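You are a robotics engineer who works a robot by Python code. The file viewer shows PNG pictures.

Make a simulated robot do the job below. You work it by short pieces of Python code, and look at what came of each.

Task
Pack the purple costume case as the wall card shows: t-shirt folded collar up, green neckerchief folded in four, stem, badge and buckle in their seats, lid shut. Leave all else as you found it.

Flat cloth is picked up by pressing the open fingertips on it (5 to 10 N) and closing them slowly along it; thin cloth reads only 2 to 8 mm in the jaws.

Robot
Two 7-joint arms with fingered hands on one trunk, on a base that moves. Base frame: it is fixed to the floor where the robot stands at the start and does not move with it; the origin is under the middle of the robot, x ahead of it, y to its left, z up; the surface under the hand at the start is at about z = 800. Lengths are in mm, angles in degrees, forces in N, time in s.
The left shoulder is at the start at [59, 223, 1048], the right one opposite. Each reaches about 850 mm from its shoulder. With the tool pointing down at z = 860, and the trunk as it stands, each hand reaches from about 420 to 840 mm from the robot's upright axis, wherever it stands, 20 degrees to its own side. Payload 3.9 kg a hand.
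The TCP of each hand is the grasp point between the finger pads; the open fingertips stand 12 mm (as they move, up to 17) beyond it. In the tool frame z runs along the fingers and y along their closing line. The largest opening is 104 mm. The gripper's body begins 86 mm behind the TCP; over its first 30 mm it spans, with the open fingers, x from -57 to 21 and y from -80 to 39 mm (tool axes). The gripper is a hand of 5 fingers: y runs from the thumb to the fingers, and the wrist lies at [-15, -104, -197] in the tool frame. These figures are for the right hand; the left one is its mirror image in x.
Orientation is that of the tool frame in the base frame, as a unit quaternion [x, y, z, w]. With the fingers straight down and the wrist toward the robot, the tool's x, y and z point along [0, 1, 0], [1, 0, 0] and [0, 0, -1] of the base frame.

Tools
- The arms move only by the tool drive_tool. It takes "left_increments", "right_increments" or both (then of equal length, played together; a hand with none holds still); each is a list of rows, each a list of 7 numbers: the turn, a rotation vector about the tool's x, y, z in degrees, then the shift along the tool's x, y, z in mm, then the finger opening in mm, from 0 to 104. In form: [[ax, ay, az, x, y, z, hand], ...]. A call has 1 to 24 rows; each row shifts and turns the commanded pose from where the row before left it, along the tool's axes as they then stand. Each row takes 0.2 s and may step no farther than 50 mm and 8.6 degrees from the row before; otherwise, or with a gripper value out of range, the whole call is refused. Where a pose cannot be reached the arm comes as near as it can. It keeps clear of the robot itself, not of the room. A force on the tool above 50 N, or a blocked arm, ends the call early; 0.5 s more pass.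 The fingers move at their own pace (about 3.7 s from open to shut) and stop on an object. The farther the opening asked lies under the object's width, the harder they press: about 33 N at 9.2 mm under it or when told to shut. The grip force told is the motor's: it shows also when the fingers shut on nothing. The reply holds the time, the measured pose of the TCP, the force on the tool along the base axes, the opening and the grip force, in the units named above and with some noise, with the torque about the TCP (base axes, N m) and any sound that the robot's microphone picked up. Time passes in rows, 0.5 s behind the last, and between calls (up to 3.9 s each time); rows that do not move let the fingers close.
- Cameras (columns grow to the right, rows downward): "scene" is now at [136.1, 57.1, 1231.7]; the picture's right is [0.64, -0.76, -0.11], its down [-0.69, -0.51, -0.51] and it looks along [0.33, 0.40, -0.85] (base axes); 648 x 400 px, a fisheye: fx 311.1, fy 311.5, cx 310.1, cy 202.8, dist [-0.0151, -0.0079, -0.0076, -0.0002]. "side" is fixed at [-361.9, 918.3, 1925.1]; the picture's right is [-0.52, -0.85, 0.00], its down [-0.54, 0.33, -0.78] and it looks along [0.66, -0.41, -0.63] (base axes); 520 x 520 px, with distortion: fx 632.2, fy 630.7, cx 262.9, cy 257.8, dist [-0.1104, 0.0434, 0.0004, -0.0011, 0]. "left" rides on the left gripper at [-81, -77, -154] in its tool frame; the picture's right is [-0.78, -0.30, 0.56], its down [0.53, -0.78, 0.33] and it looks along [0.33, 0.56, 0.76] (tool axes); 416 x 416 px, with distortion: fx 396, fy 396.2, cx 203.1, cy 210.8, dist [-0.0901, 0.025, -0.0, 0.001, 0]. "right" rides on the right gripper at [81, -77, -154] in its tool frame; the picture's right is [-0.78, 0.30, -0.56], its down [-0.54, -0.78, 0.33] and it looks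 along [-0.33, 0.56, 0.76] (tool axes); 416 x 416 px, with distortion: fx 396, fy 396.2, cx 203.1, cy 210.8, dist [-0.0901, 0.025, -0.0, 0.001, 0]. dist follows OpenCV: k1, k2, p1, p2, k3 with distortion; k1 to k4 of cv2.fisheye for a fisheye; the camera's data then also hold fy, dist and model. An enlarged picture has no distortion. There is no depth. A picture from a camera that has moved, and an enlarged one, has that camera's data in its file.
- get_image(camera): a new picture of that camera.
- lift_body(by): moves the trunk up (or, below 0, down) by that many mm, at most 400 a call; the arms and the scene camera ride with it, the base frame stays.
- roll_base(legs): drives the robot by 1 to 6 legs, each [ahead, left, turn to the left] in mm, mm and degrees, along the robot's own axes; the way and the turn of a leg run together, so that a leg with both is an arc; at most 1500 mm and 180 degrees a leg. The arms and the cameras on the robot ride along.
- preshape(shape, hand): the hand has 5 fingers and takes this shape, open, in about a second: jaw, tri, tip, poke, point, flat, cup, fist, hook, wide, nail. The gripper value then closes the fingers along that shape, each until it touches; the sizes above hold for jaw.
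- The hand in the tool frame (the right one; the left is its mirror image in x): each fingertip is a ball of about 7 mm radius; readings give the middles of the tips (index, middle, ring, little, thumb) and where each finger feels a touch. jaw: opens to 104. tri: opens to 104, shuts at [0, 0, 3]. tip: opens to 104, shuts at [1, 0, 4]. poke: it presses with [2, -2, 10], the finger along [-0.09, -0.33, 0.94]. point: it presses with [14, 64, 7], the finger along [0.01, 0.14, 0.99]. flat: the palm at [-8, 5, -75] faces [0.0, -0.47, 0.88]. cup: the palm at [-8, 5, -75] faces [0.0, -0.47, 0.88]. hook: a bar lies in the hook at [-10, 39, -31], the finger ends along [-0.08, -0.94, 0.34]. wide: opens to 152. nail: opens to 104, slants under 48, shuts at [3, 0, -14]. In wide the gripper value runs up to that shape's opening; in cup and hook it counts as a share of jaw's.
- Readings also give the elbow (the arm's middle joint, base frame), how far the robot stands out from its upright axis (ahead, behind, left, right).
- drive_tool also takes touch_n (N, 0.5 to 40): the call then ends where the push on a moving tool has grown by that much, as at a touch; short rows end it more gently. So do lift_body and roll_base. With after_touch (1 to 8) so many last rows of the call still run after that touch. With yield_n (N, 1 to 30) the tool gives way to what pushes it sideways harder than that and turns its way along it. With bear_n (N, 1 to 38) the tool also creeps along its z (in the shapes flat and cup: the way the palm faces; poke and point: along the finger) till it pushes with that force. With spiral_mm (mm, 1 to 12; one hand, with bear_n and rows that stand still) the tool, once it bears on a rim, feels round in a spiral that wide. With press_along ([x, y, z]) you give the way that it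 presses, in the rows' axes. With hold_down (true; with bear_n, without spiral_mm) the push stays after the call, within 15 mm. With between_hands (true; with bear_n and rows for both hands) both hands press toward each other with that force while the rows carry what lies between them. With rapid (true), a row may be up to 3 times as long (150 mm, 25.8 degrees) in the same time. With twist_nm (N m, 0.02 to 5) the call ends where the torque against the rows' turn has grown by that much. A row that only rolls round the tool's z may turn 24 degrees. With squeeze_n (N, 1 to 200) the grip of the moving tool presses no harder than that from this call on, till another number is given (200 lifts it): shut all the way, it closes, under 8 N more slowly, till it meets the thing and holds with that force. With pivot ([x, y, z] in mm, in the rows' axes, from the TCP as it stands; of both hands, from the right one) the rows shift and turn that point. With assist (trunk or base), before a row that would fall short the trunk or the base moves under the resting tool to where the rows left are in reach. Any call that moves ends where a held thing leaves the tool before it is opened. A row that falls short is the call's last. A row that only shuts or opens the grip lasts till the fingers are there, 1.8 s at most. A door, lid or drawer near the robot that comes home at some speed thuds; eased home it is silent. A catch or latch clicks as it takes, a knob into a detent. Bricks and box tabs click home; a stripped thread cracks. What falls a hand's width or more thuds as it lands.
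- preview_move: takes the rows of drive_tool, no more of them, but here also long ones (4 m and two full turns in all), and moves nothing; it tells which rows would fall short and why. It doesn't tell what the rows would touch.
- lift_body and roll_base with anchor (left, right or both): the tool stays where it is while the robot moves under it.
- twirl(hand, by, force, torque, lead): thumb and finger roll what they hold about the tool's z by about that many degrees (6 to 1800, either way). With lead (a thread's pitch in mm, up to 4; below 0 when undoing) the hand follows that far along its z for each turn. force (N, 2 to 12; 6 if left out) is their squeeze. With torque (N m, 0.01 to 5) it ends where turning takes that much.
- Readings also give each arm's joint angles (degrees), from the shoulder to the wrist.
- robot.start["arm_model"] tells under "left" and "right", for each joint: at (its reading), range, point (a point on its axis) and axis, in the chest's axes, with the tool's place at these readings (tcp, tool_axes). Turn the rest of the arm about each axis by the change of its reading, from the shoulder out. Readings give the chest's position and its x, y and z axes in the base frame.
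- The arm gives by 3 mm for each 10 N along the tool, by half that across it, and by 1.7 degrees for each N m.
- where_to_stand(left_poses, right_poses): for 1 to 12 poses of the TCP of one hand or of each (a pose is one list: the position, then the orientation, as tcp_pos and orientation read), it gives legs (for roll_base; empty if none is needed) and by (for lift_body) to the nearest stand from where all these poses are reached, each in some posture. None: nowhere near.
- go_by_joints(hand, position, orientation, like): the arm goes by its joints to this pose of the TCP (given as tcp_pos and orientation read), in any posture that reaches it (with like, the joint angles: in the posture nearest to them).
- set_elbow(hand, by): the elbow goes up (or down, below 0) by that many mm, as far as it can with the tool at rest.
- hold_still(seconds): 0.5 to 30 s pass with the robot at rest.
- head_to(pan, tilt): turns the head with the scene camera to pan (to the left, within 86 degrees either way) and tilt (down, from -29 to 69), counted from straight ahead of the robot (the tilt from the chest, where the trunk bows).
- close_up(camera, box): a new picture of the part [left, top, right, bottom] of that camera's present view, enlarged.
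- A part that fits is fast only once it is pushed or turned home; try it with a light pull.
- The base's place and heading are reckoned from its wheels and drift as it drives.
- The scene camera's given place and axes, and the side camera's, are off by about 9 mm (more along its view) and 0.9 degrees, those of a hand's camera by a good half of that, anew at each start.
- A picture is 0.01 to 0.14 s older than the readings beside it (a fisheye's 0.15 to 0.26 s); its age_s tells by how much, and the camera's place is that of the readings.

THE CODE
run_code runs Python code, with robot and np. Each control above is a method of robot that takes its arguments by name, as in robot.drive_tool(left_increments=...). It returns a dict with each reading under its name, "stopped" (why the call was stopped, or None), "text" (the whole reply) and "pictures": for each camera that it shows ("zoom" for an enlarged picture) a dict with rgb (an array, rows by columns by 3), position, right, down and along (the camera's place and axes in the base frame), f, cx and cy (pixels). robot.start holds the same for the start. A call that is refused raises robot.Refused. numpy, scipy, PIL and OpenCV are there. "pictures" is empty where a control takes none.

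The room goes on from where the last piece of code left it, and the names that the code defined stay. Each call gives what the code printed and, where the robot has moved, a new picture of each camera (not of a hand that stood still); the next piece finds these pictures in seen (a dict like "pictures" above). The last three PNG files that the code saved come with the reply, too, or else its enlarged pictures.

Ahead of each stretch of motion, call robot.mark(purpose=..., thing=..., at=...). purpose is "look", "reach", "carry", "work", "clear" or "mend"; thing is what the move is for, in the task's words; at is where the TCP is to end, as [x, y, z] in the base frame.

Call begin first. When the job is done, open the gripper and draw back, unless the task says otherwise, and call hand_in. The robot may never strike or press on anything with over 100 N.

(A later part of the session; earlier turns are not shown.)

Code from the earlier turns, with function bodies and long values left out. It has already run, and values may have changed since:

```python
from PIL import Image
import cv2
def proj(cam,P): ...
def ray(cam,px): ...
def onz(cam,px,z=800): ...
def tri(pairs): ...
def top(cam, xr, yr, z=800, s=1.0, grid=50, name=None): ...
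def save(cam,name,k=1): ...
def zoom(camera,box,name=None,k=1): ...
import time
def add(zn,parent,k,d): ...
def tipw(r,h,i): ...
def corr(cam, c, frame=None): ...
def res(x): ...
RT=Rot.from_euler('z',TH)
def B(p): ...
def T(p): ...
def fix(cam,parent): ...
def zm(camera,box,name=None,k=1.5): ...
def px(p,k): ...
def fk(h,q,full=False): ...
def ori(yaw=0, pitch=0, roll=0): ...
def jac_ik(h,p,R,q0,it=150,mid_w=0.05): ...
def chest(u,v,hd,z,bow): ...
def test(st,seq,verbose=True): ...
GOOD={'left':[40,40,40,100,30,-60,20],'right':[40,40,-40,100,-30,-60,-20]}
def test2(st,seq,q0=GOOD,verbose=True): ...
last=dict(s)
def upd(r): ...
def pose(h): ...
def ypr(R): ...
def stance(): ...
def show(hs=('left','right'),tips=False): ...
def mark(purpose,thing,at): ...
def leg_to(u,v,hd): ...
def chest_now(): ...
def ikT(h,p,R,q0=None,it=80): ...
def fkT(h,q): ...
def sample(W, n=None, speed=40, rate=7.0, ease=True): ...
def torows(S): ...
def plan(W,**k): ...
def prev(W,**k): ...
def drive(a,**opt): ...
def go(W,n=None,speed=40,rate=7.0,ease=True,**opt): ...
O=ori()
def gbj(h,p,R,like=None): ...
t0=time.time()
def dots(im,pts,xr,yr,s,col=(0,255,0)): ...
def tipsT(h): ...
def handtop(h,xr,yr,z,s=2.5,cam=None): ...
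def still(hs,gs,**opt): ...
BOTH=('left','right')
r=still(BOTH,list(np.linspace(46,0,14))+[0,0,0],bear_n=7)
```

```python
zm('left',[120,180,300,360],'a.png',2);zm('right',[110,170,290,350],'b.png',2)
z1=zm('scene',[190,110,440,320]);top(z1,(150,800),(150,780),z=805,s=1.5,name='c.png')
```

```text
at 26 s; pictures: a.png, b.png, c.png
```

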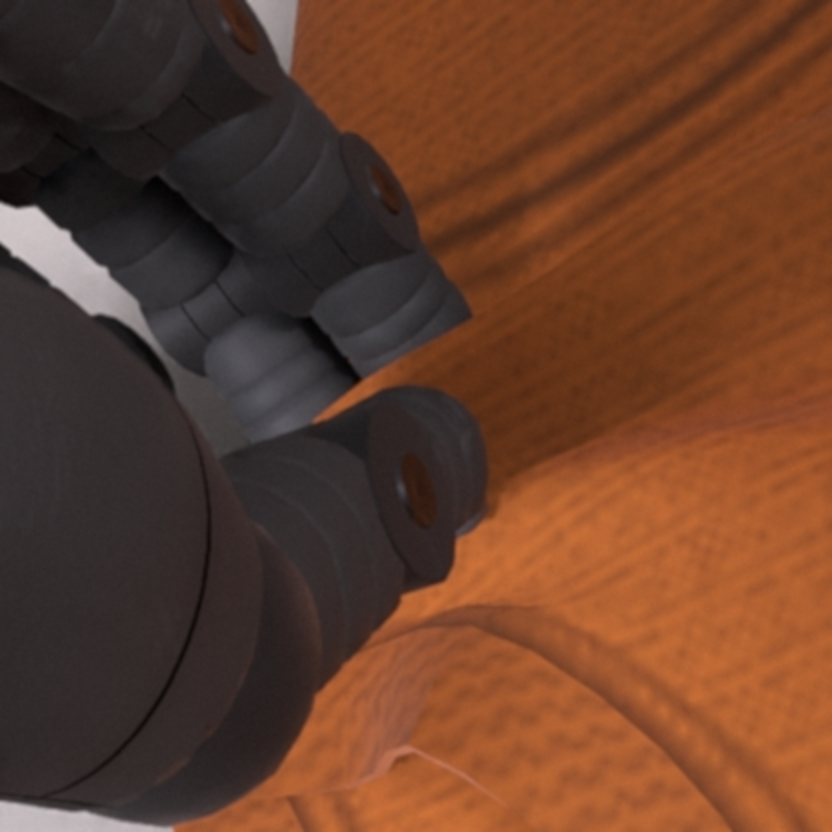

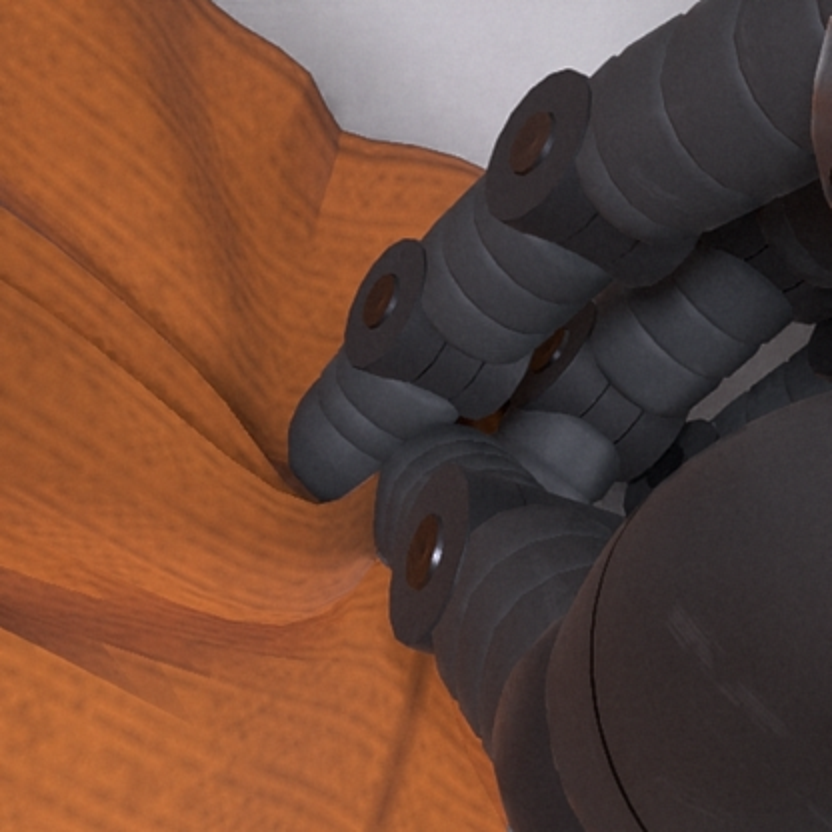

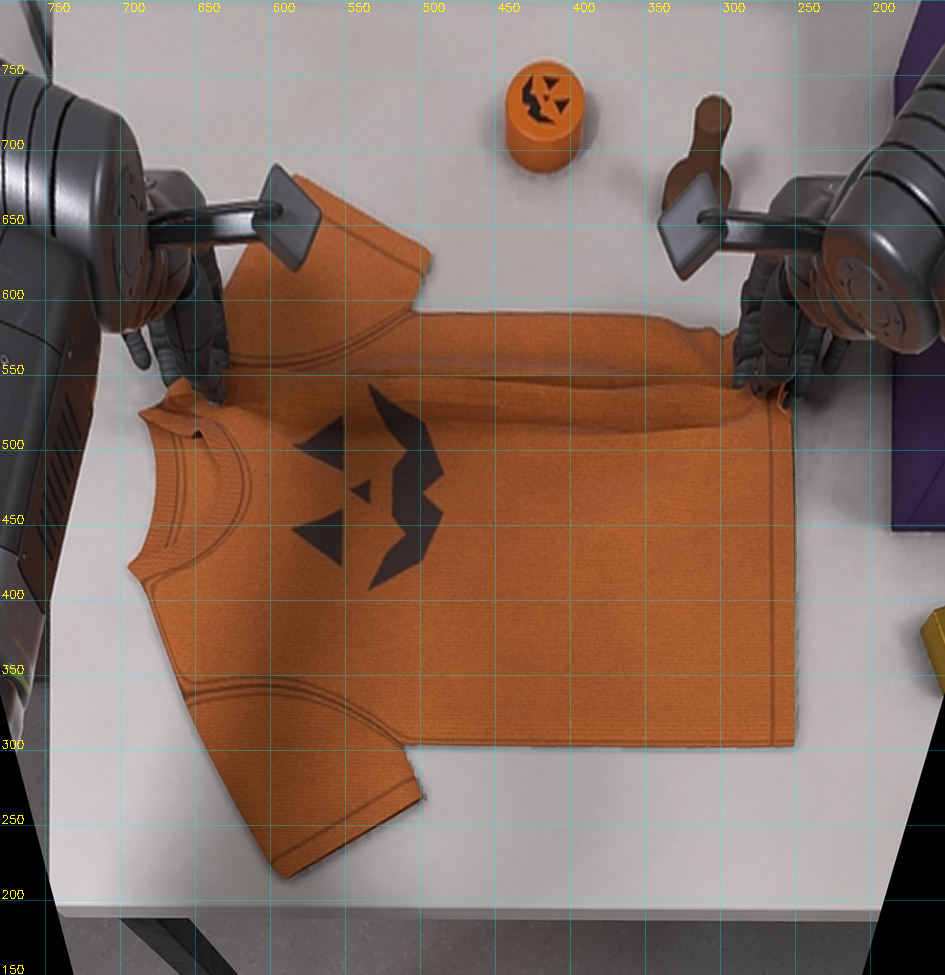

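```python
mark('work','t-shirt',(395,276,965))
go({'left':[((515,639,845),O,0),((450,640,915),O,0),((398,640,965),O,0)],'right':[((510,277,845),O,0),((445,276,915),O,0),((394,276,965),O,0)]},speed=18);show(tips=True)
zm('side',[90,300,380,520],'a.png',2);zm('scene',[190,110,440,320],'b.png')
```

```text
t 29.6 stopped: None stance [-133.1  464.     0.1]
  left [397.7 641.1 960.1] ypr [-0.3 -0.5  0. ] w 2.9 gf 33.4 F [ 0.1 -0.9 -0.6] q [ 38.  18. -23. 105.  18. -98.  26.] elb [ 85. 783. 979.]
    [[-7.1, 13.4, 5.7], [11.0, 5.6, 3.2], [26.7, 3.3, 0.2], [43.0, 5.7, -12.2], [-2.1, 1.6, -0.7]]
  right [394.3 274.3 961.7] ypr [-0.2 -0.7 -0.1] w 3.8 gf 33.2 F [ 0.2  0.7 -0.1] q [  91.   47. -100.  106. -127.   64. -110.] elb [ 121.   14. 1214.]
    [[7.8, 10.0, 4.0], [-11.3, 13.6, 3.4], [-26.9, 4.4, 1.0], [-43.0, 7.3, -11.2], [-0.7, 7.0, -2.8]]
at 30 s; pictures: scene, right, left, side, a.png, b.png
```

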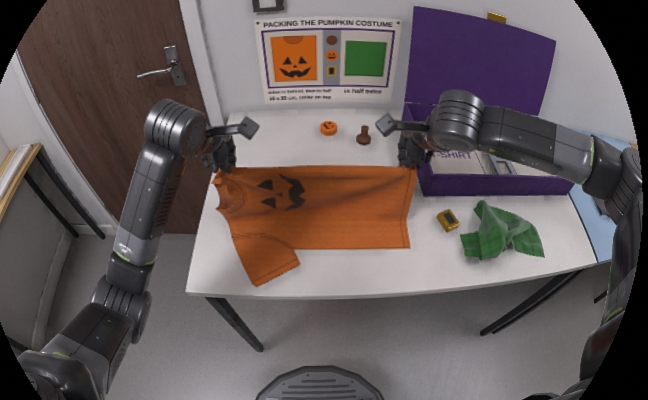

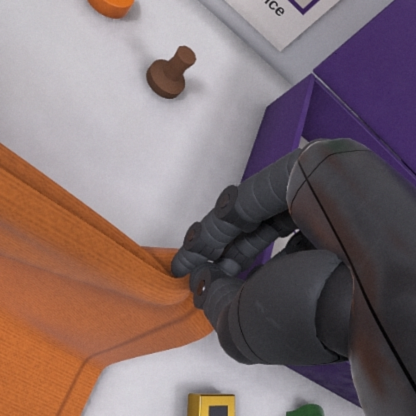

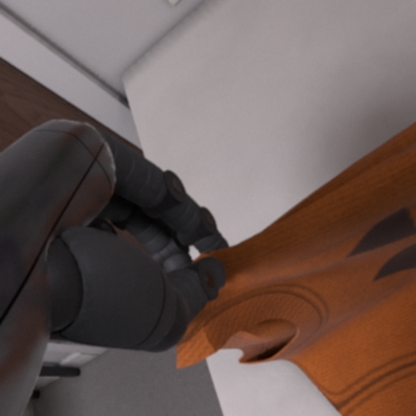

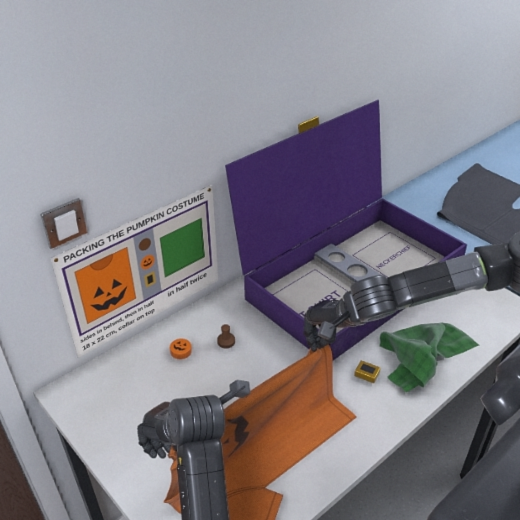

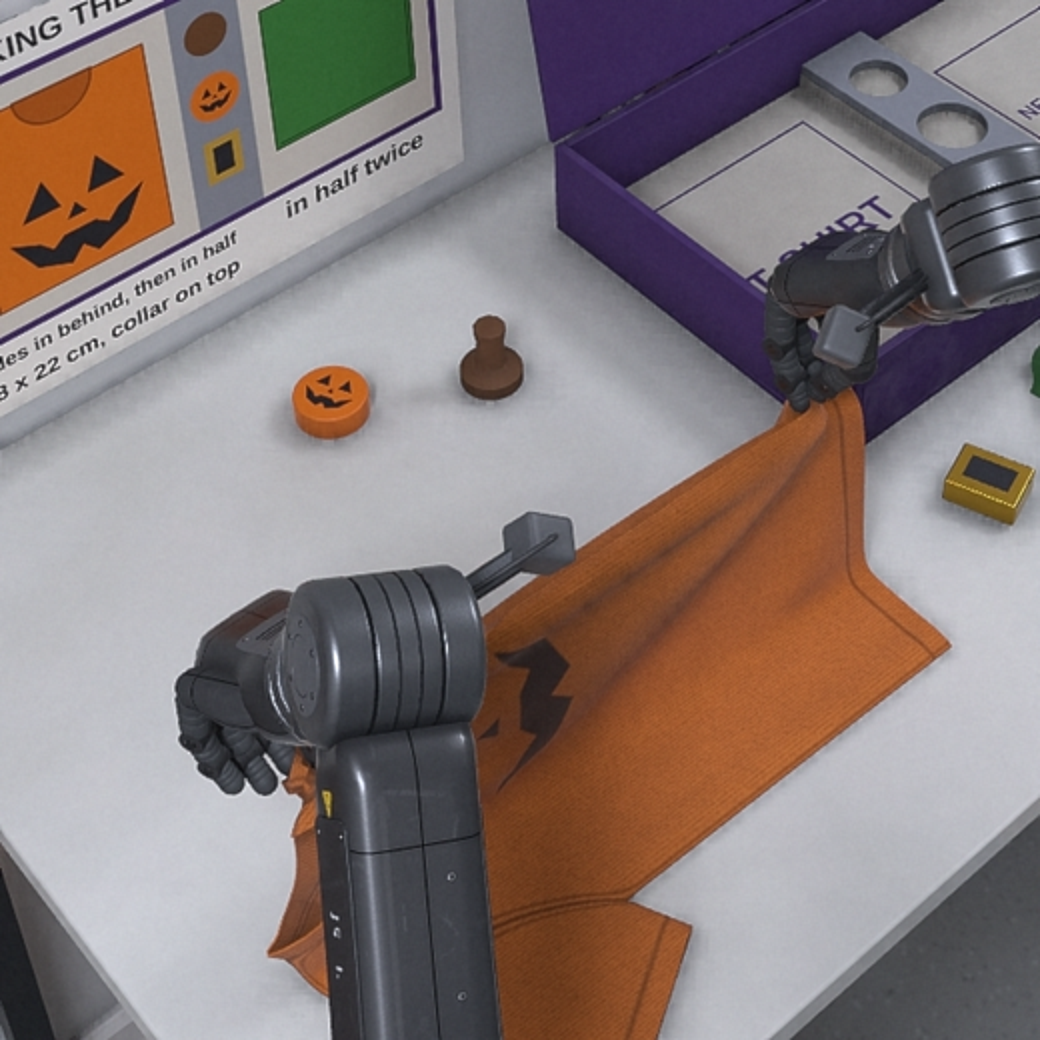

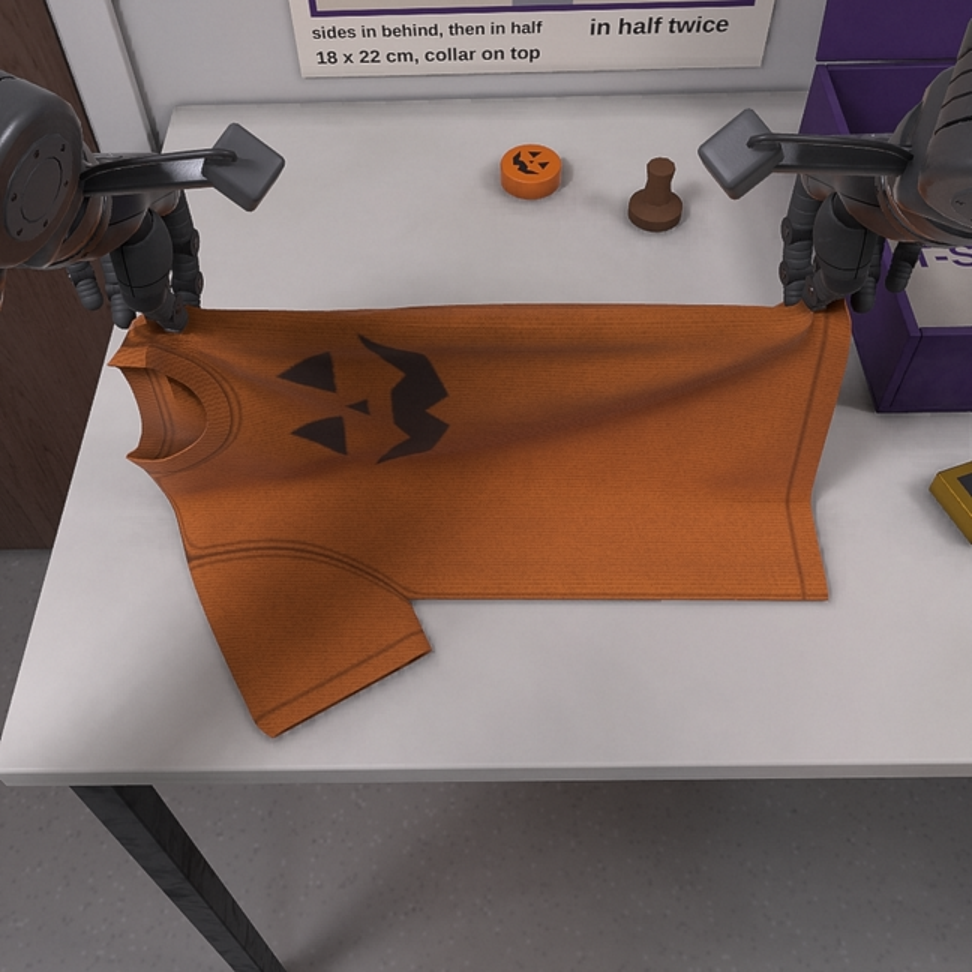

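```python
mark('work','t-shirt',(553,276,824))
go({'left':[((414,640,938),O,0),((475,640,878),O,0),((530,640,833),O,0),((557,640,823),O,0)],'right':[((410,276,938),O,0),((471,276,878),O,0),((526,276,833),O,0),((553,276,823),O,0)]},speed=14);show(tips=True)
zm('left',[0,0,416,416],'a.png',2);zm('scene',[190,110,440,320],'b.png')
```

```text
t 34.6 stopped: None stance [-133.1  464.     0.1]
  left [557.8 641.3 823.8] ypr [ 0.2 -0.2  0. ] w 2.9 gf 32.8 F [-0.3 -0.8  0.1] q [ 54.   6. -26.  42.  15. -55.  15.] elb [ 153.  712. 1035.]
    [[-7.1, 13.4, 5.7], [11.0, 5.6, 3.2], [26.7, 3.3, 0.2], [43.0, 5.7, -12.2], [-2.1, 1.6, -0.7]]
  right [554.  276.4 824.3] ypr [ 0.3  0.2 -0. ] w 3.8 gf 32.9 F [-0.3  0.7  0.5] q [  76.   20. -100.   46. -117.   38. -136.] elb [ 187.  149. 1131.]
    [[7.8, 10.0, 4.0], [-11.3, 13.6, 3.4], [-26.9, 4.4, 1.0], [-43.0, 7.3, -11.2], [-0.7, 7.0, -2.8]]
at 35 s; pictures: scene, right, left, side, a.png, b.png
```

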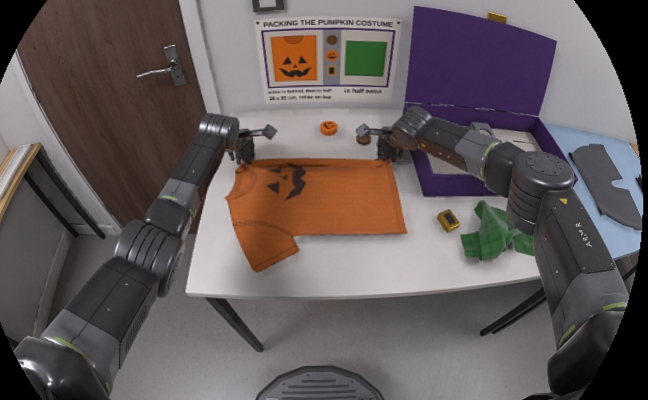

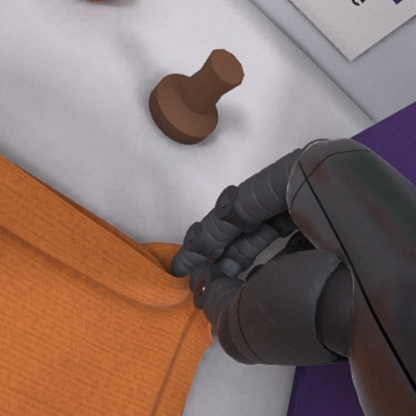

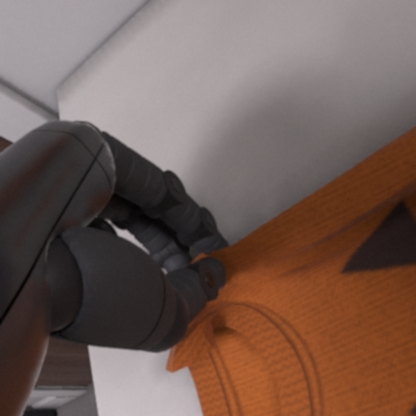

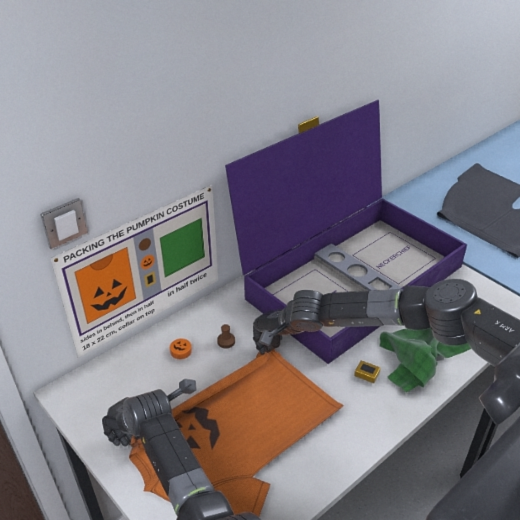

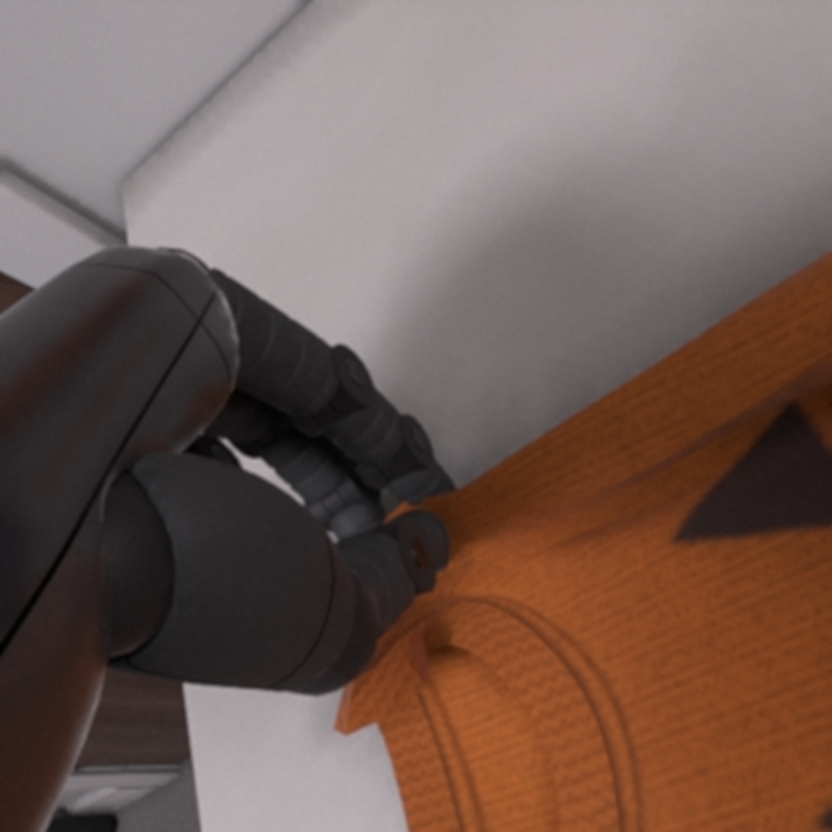

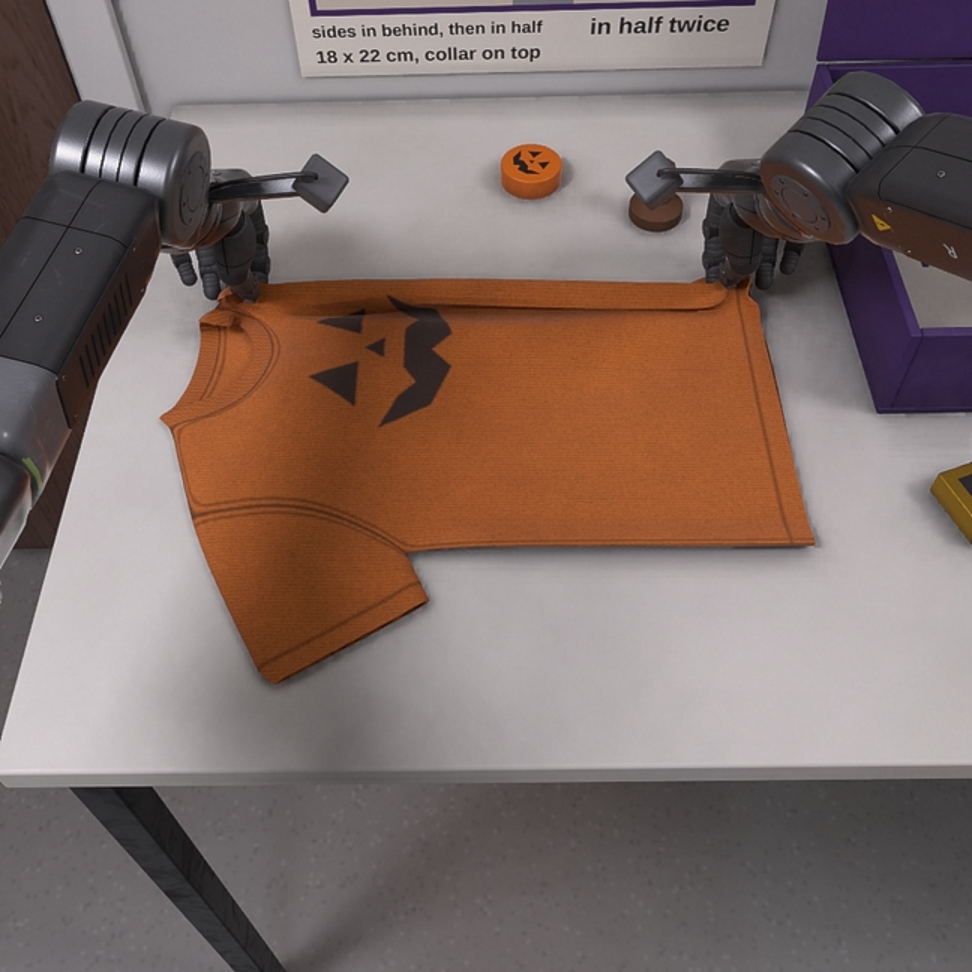

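```python
mark('clear','t-shirt',(400,276,865))
go({'left':[((571,641,824),O,32)],'right':[((567,276,824),O,32)]},n=6)
go({'left':[((572,641,868),O,42),((500,641,885),O,50),((415,640,865),O,50)],'right':[((568,276,868),O,42),((496,276,885),O,50),((410,276,865),O,50)]},speed=25);show(tips=True)
z1=zm('scene',[190,110,440,320],'b.png');top(z1,(200,800),(150,780),z=808,s=1.5,name='c.png')
zm('side',[90,300,380,520],'a.png',2);
```

```text
t 39.0 stopped: None stance [-133.1  464.     0.1]
  left [414.6 640.7 865.3] ypr [-0.2 -0.1  0.2] w 49.4 gf 0.1 F [ 0.3  0.2 -0.5] q [ 31.  18. -25.  95.  14. -81.  26.] elb [ 55. 780. 956.]
    [[-6.4, 31.5, 4.2], [11.0, 31.7, 3.0], [27.4, 33.4, 0.1], [42.4, 33.9, -12.1], [0.5, -33.0, 3.5]]
  right [409.2 276.3 866. ] ypr [-0.1 -0.4 -0. ] w 48.9 gf 0.0 F [ 0.1 -0.1  0.4] q [  82.   42. -105.   97. -138.   55. -104.] elb [ 134.   35. 1171.]
    [[6.3, 32.3, 3.8], [-10.7, 32.7, 3.6], [-28.3, 32.0, -0.1], [-43.2, 33.7, -11.5], [-1.1, -33.7, 3.1]]
at 39 s; pictures: scene, right, left, side, b.png, c.png, a.png
```

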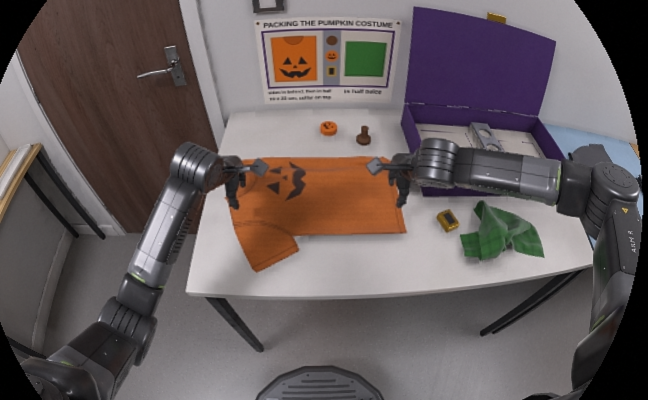

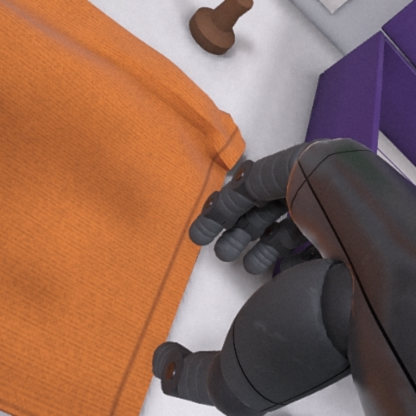

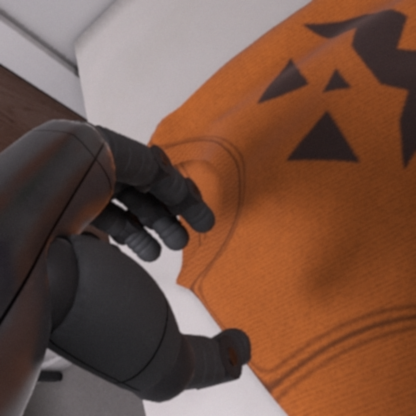

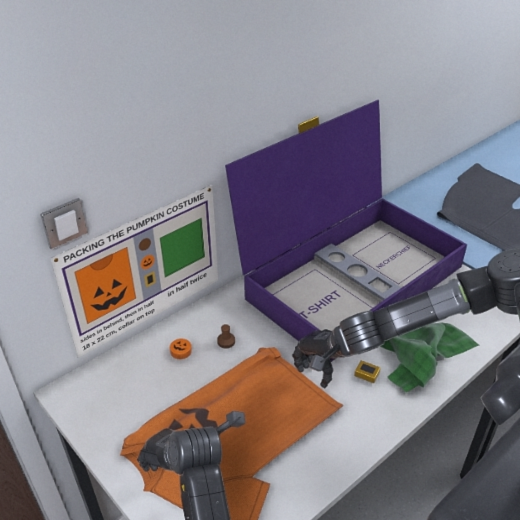

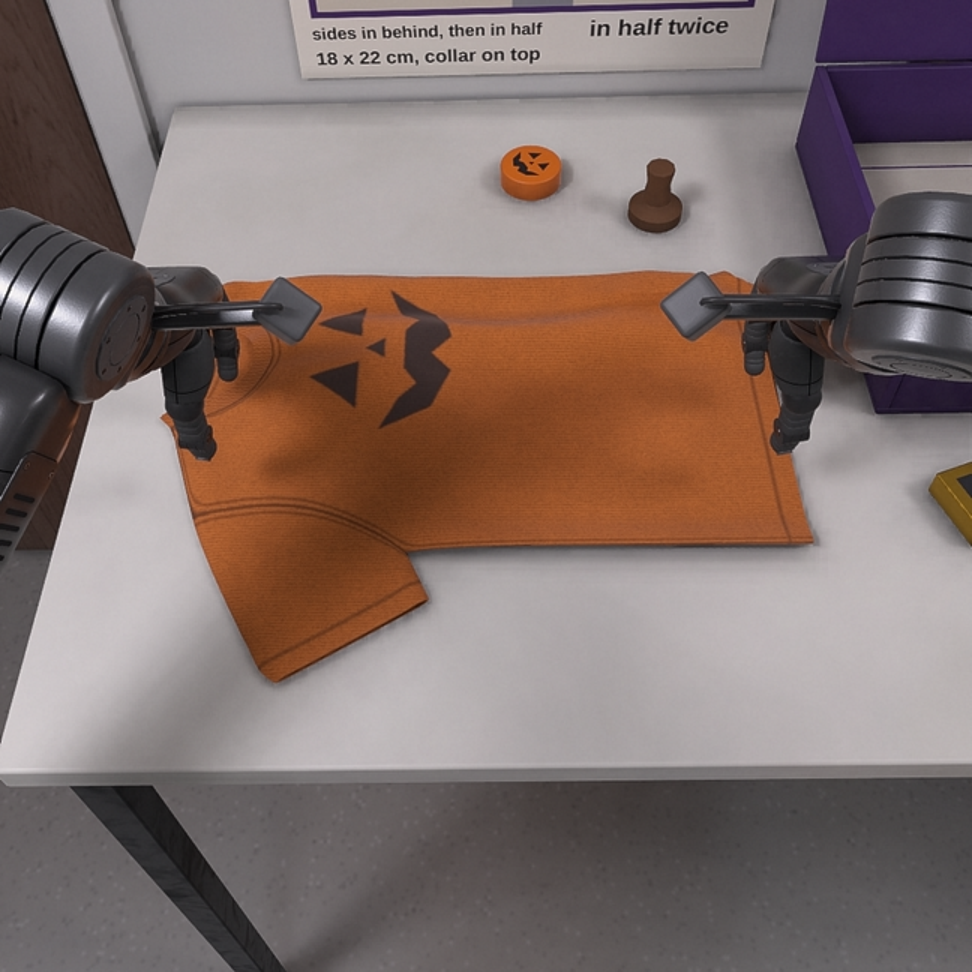

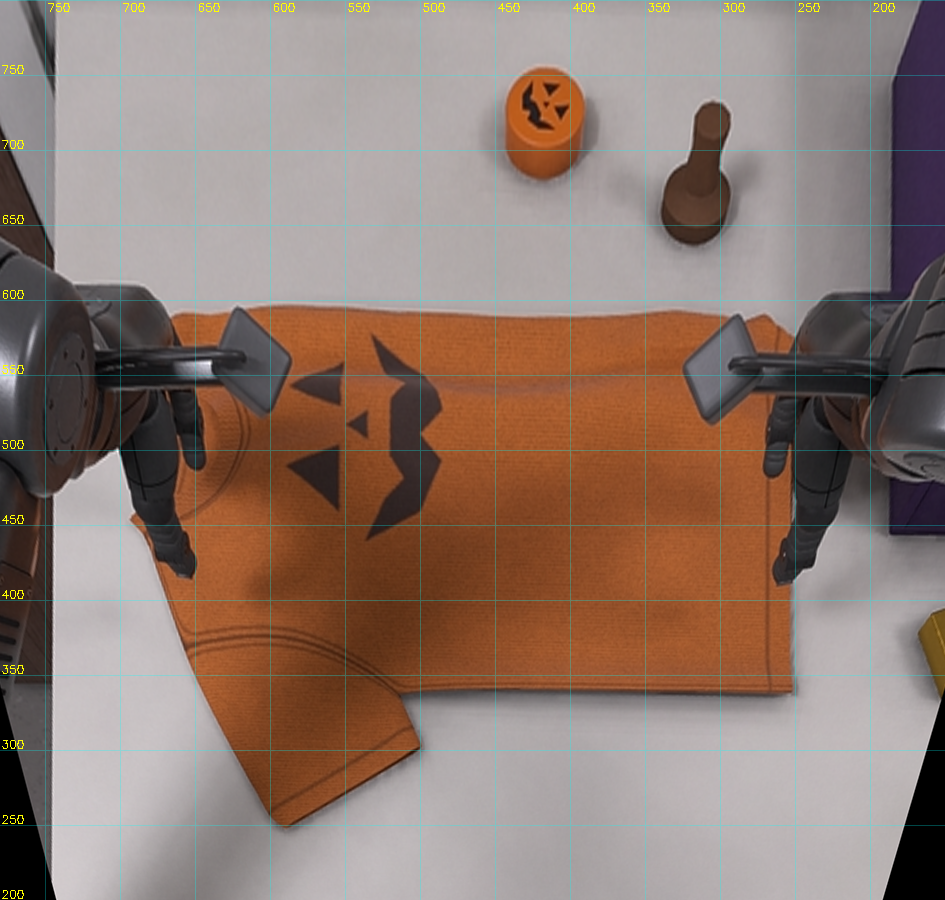

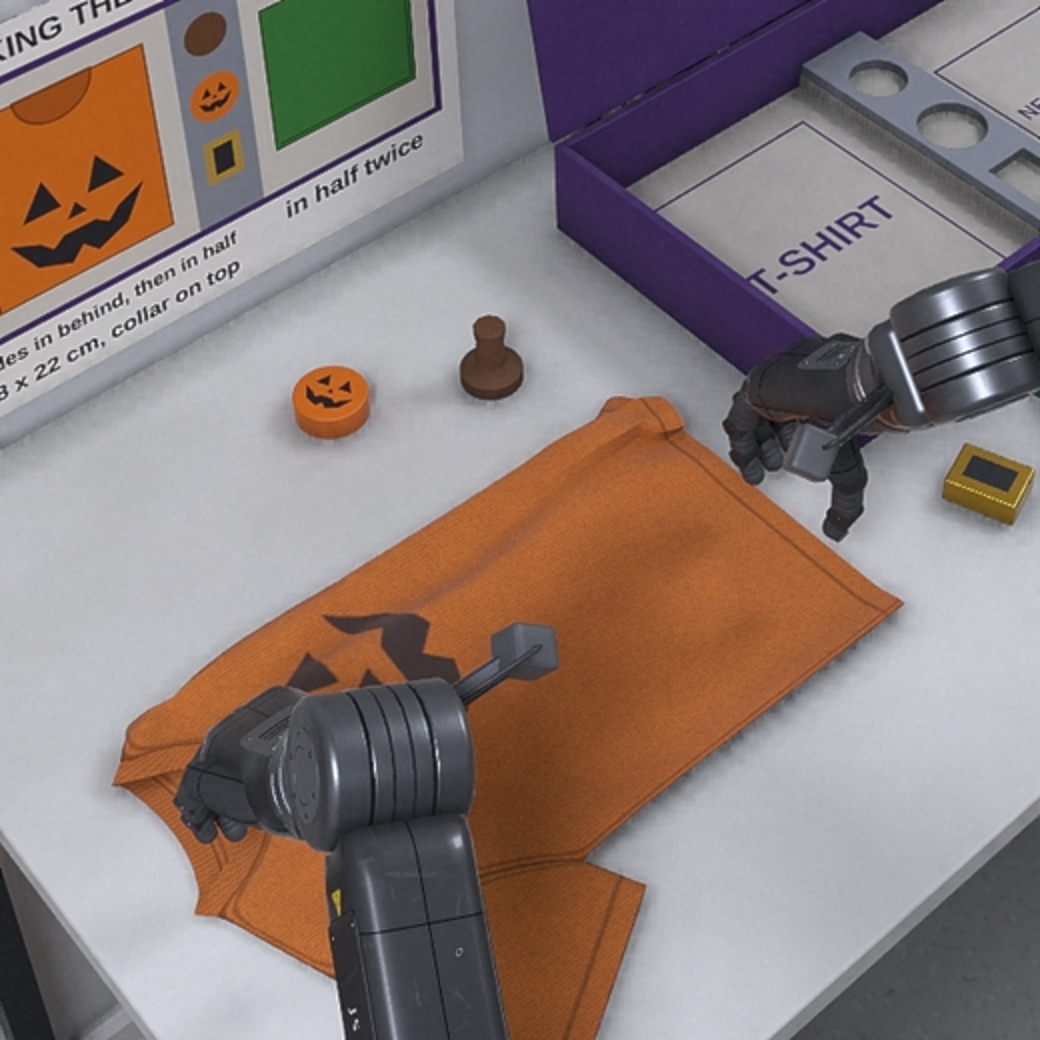

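```python
zl=zm('left',[120,0,416,296],'a.png',2);zr=zm('right',[60,0,300,240],'b.png',2);zc=zm('scene',[230,140,410,245],'c.png',1.5)
```

```text
at 39 s; pictures: a.png, b.png, c.png
```

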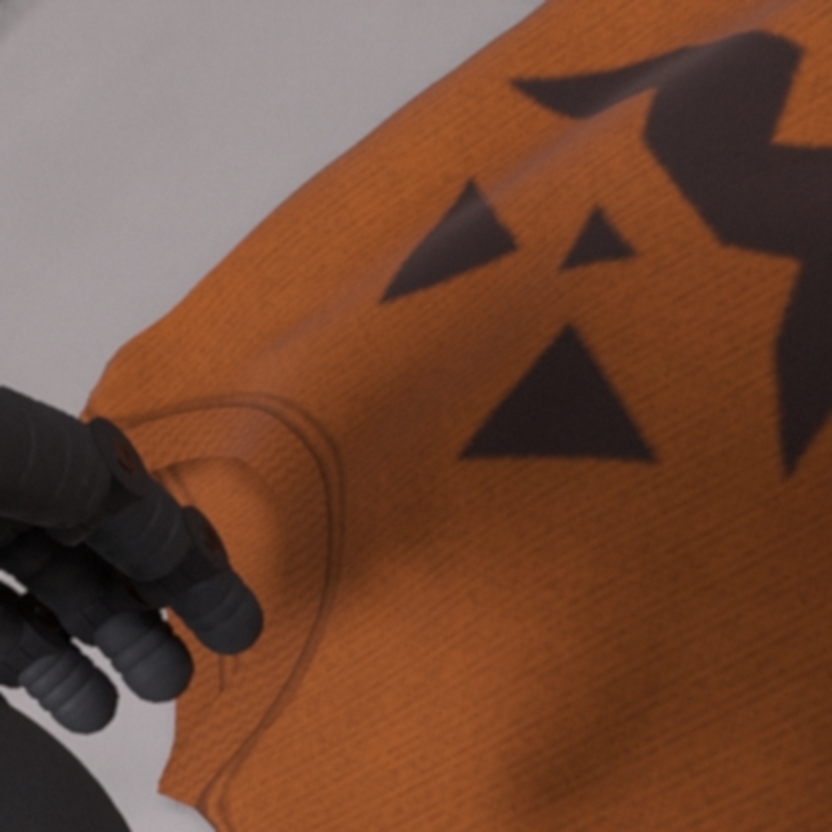

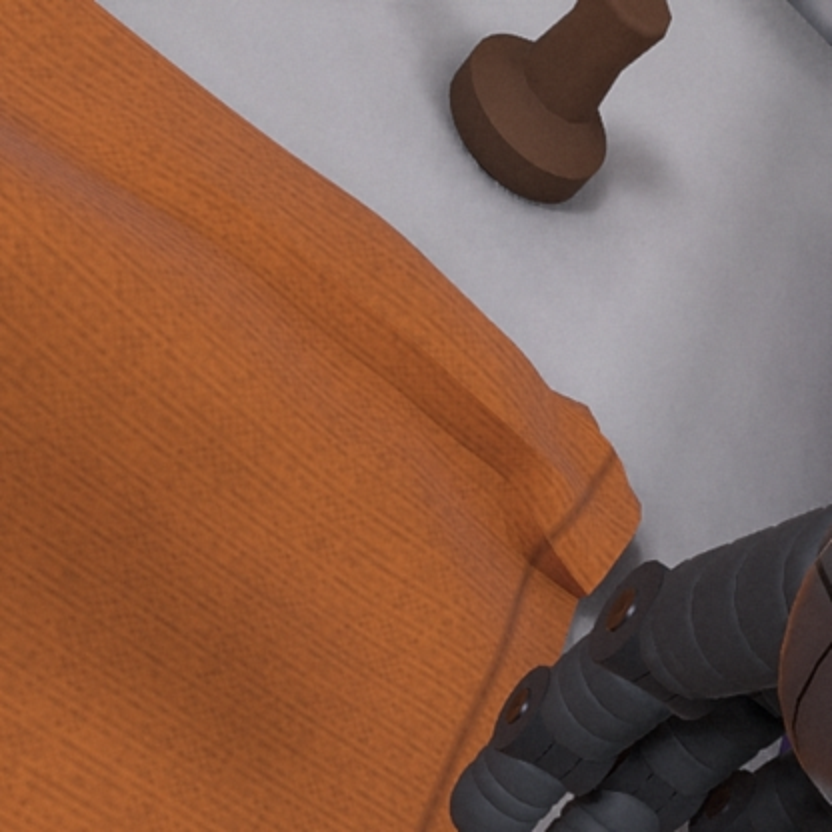

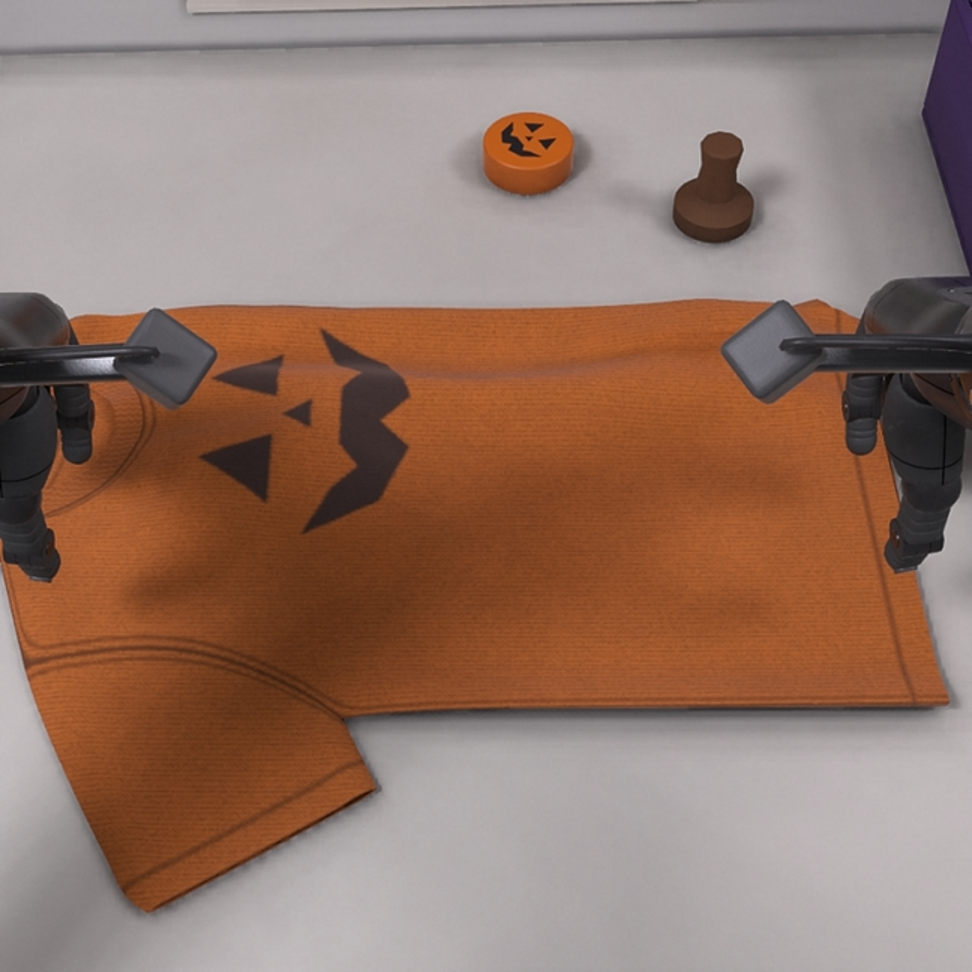

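```python
for n,a,b in [('mouthF',(509,80),(321,328)),('eyeFtop',(380,303),(214,378)),('eyeFout',(472,178),(282,355)),('nose',(559,270),(283,413)),('eyeNtop',(458,458),(199,457)),('eyeNout',(658,462),(267,502)),('mouthN',(788,478),(302,534))]:
    print(n,*tri([(zl,px(a,2)),(zc,px(b,1.5))]))
for z in (810,820,830):
    print(z,onz(zl,px((430,90),2),z),onz(zc,px((300,305),1.5),z),onz(zr,px((230,110),2),z),onz(zc,px((560,307),1.5),z))
print(zl['position'],zc['position'])
```

```text
mouthF [566.1 530.6 818.5] [0.5, 0.5]
eyeFtop [547.  586.7 803. ] [0.6, 0.6]
eyeFout [552.1 550.6 813.5] [0.6, 0.6]
nose [506.7 547.6 818.7] [0.7, 0.7]
eyeNtop [477.1 586.6 821.6] [0.6, 0.6]
eyeNout [454.9 553.7 813. ] [0.9, 0.9]
mouthN [439.3 536.5 807.8] [0.6, 0.6]
810 [592.1 545.5 810. ] [593.1 543.6 810. ] [584.9 376.3 810. ] [587.1 406.  810. ]
820 [579.8 546.4 820. ] [582.6 542.2 820. ] [573.1 375.4 820. ] [576.7 407.  820. ]
830 [567.6 547.3 830. ] [572.1 540.8 830. ] [561.3 374.4 830. ] [566.2 408.  830. ]
[ 338.8  563.2 1016.7] [ -30.8  463.3 1402. ]
at 39 s; pictures: none, as the robot has not moved
```

```python
def pinch(hs,w,n=12,bear=7,**o):
    still(hs,[w]*4+list(np.linspace(w,0,n+1))[1:]+[0,0],bear_n=bear,**o)
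mark('reach','t-shirt',(401,278,818))
go({'left':[((403,636,818),O,50)],'right':[((400,278,818),O,50)]},speed=15)
mark('work','t-shirt',(401,278,812))
pinch(BOTH,50);show(tips=True)
z1=zm('scene',[190,110,440,320]);top(z1,(200,800),(150,780),z=808,s=1.5,name='c.png')
```

```text
t 47.2 stopped: None stance [-133.1  464.     0.1]
  left [403.8 636.1 812.2] ypr [-0.2  0.7  0.1] w 5.8 gf 32.9 F [0.5 1.6 8.1] q [ 26.  18. -26.  92.  10. -73.  27.] elb [ 30. 777. 939.]
    [[-13.9, 8.7, 2.3], [9.8, 10.2, 3.0], [27.2, 5.1, 1.1], [42.4, 8.5, -11.7], [-5.2, -3.9, -0.4]]
  right [400.2 277.8 812.8] ypr [-0.1  0.5 -0. ] w 4.6 gf 33.0 F [-0.3 -1.1  7.9] q [  75.   41. -105.   93. -146.   52. -100.] elb [ 133.   42. 1140.]
    [[4.9, 12.1, 4.5], [-11.7, 6.6, 3.1], [-28.5, 5.3, 0.0], [-41.3, 7.1, -12.4], [0.1, -2.8, 0.5]]
at 47 s; pictures: scene, right, left, side, c.png
```

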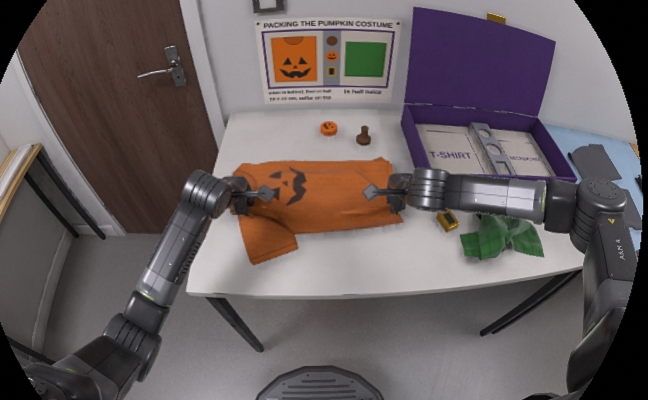

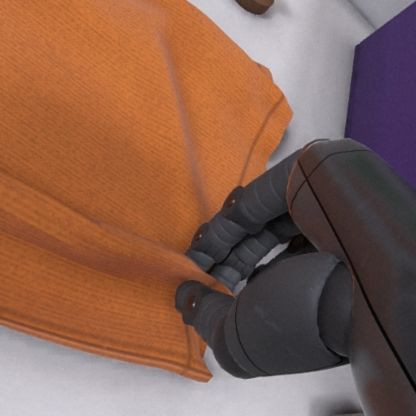

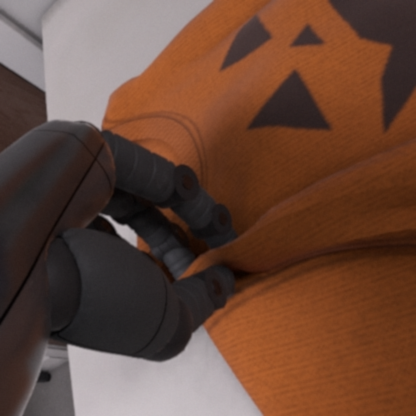

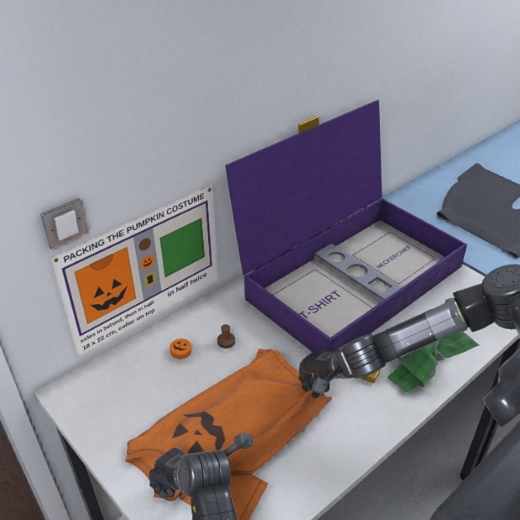

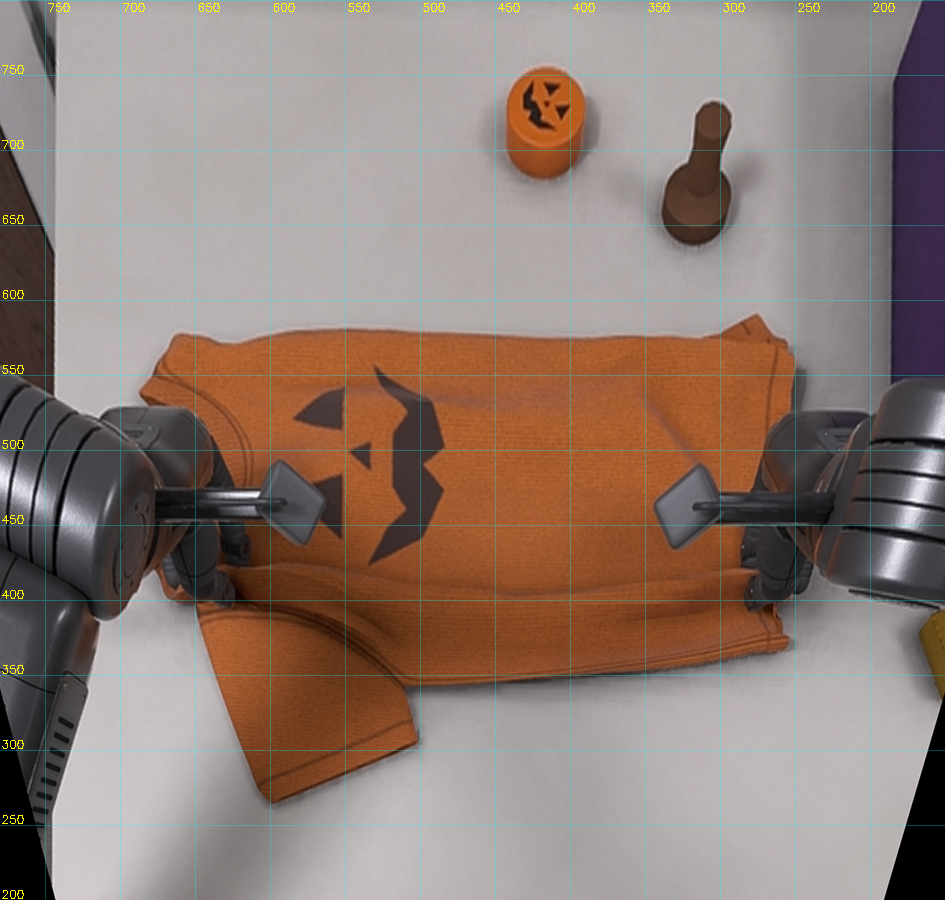

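```python
mark('work','t-shirt',(540,278,958))
def two(pts,g=0,dl=(3,637),dr=(0,277),R=None):
    R=O if R is None else R
    return {'left':[((u+dl[0],dl[1],z),R,g) for u,z in pts],'right':[((u+dr[0],dr[1],z),R,g) for u,z in pts]}
go(two([(408,845),(436,898),(485,941),(540,960)]),speed=15);show(tips=True)
zm('side',[90,300,380,520],'a.png',2);zm('scene',[190,110,440,320],'b.png');
```

```text
t 51.1 stopped: None stance [-133.1  464.     0.1]
  left [543.5 637.6 953.7] ypr [ 0.2 -0.4  0.1] w 2.4 gf 32.7 F [ 0.4 -0.2 -0.7] q [ 58.  11. -28.  62.  20. -77.  19.] elb [ 163.  742. 1059.]
    [[-7.1, 10.8, 4.4], [10.0, 7.9, 2.8], [27.1, 4.3, 1.4], [42.8, 5.3, -11.5], [-1.2, -1.2, 0.4]]
  right [540.9 278.4 955.2] ypr [ 0.4 -0.5  0. ] w 0.8 gf 33.2 F [-0.1 -0.1  0.1] q [  89.   28.  -98.   64. -114.   53. -134.] elb [ 181.  104. 1203.]
    [[5.8, 12.0, 5.1], [-11.8, 5.7, 3.4], [-28.5, 2.5, 0.4], [-42.7, 4.2, -11.8], [2.4, -0.6, -0.2]]
at 52 s; pictures: scene, right, left, side, a.png, b.png
```

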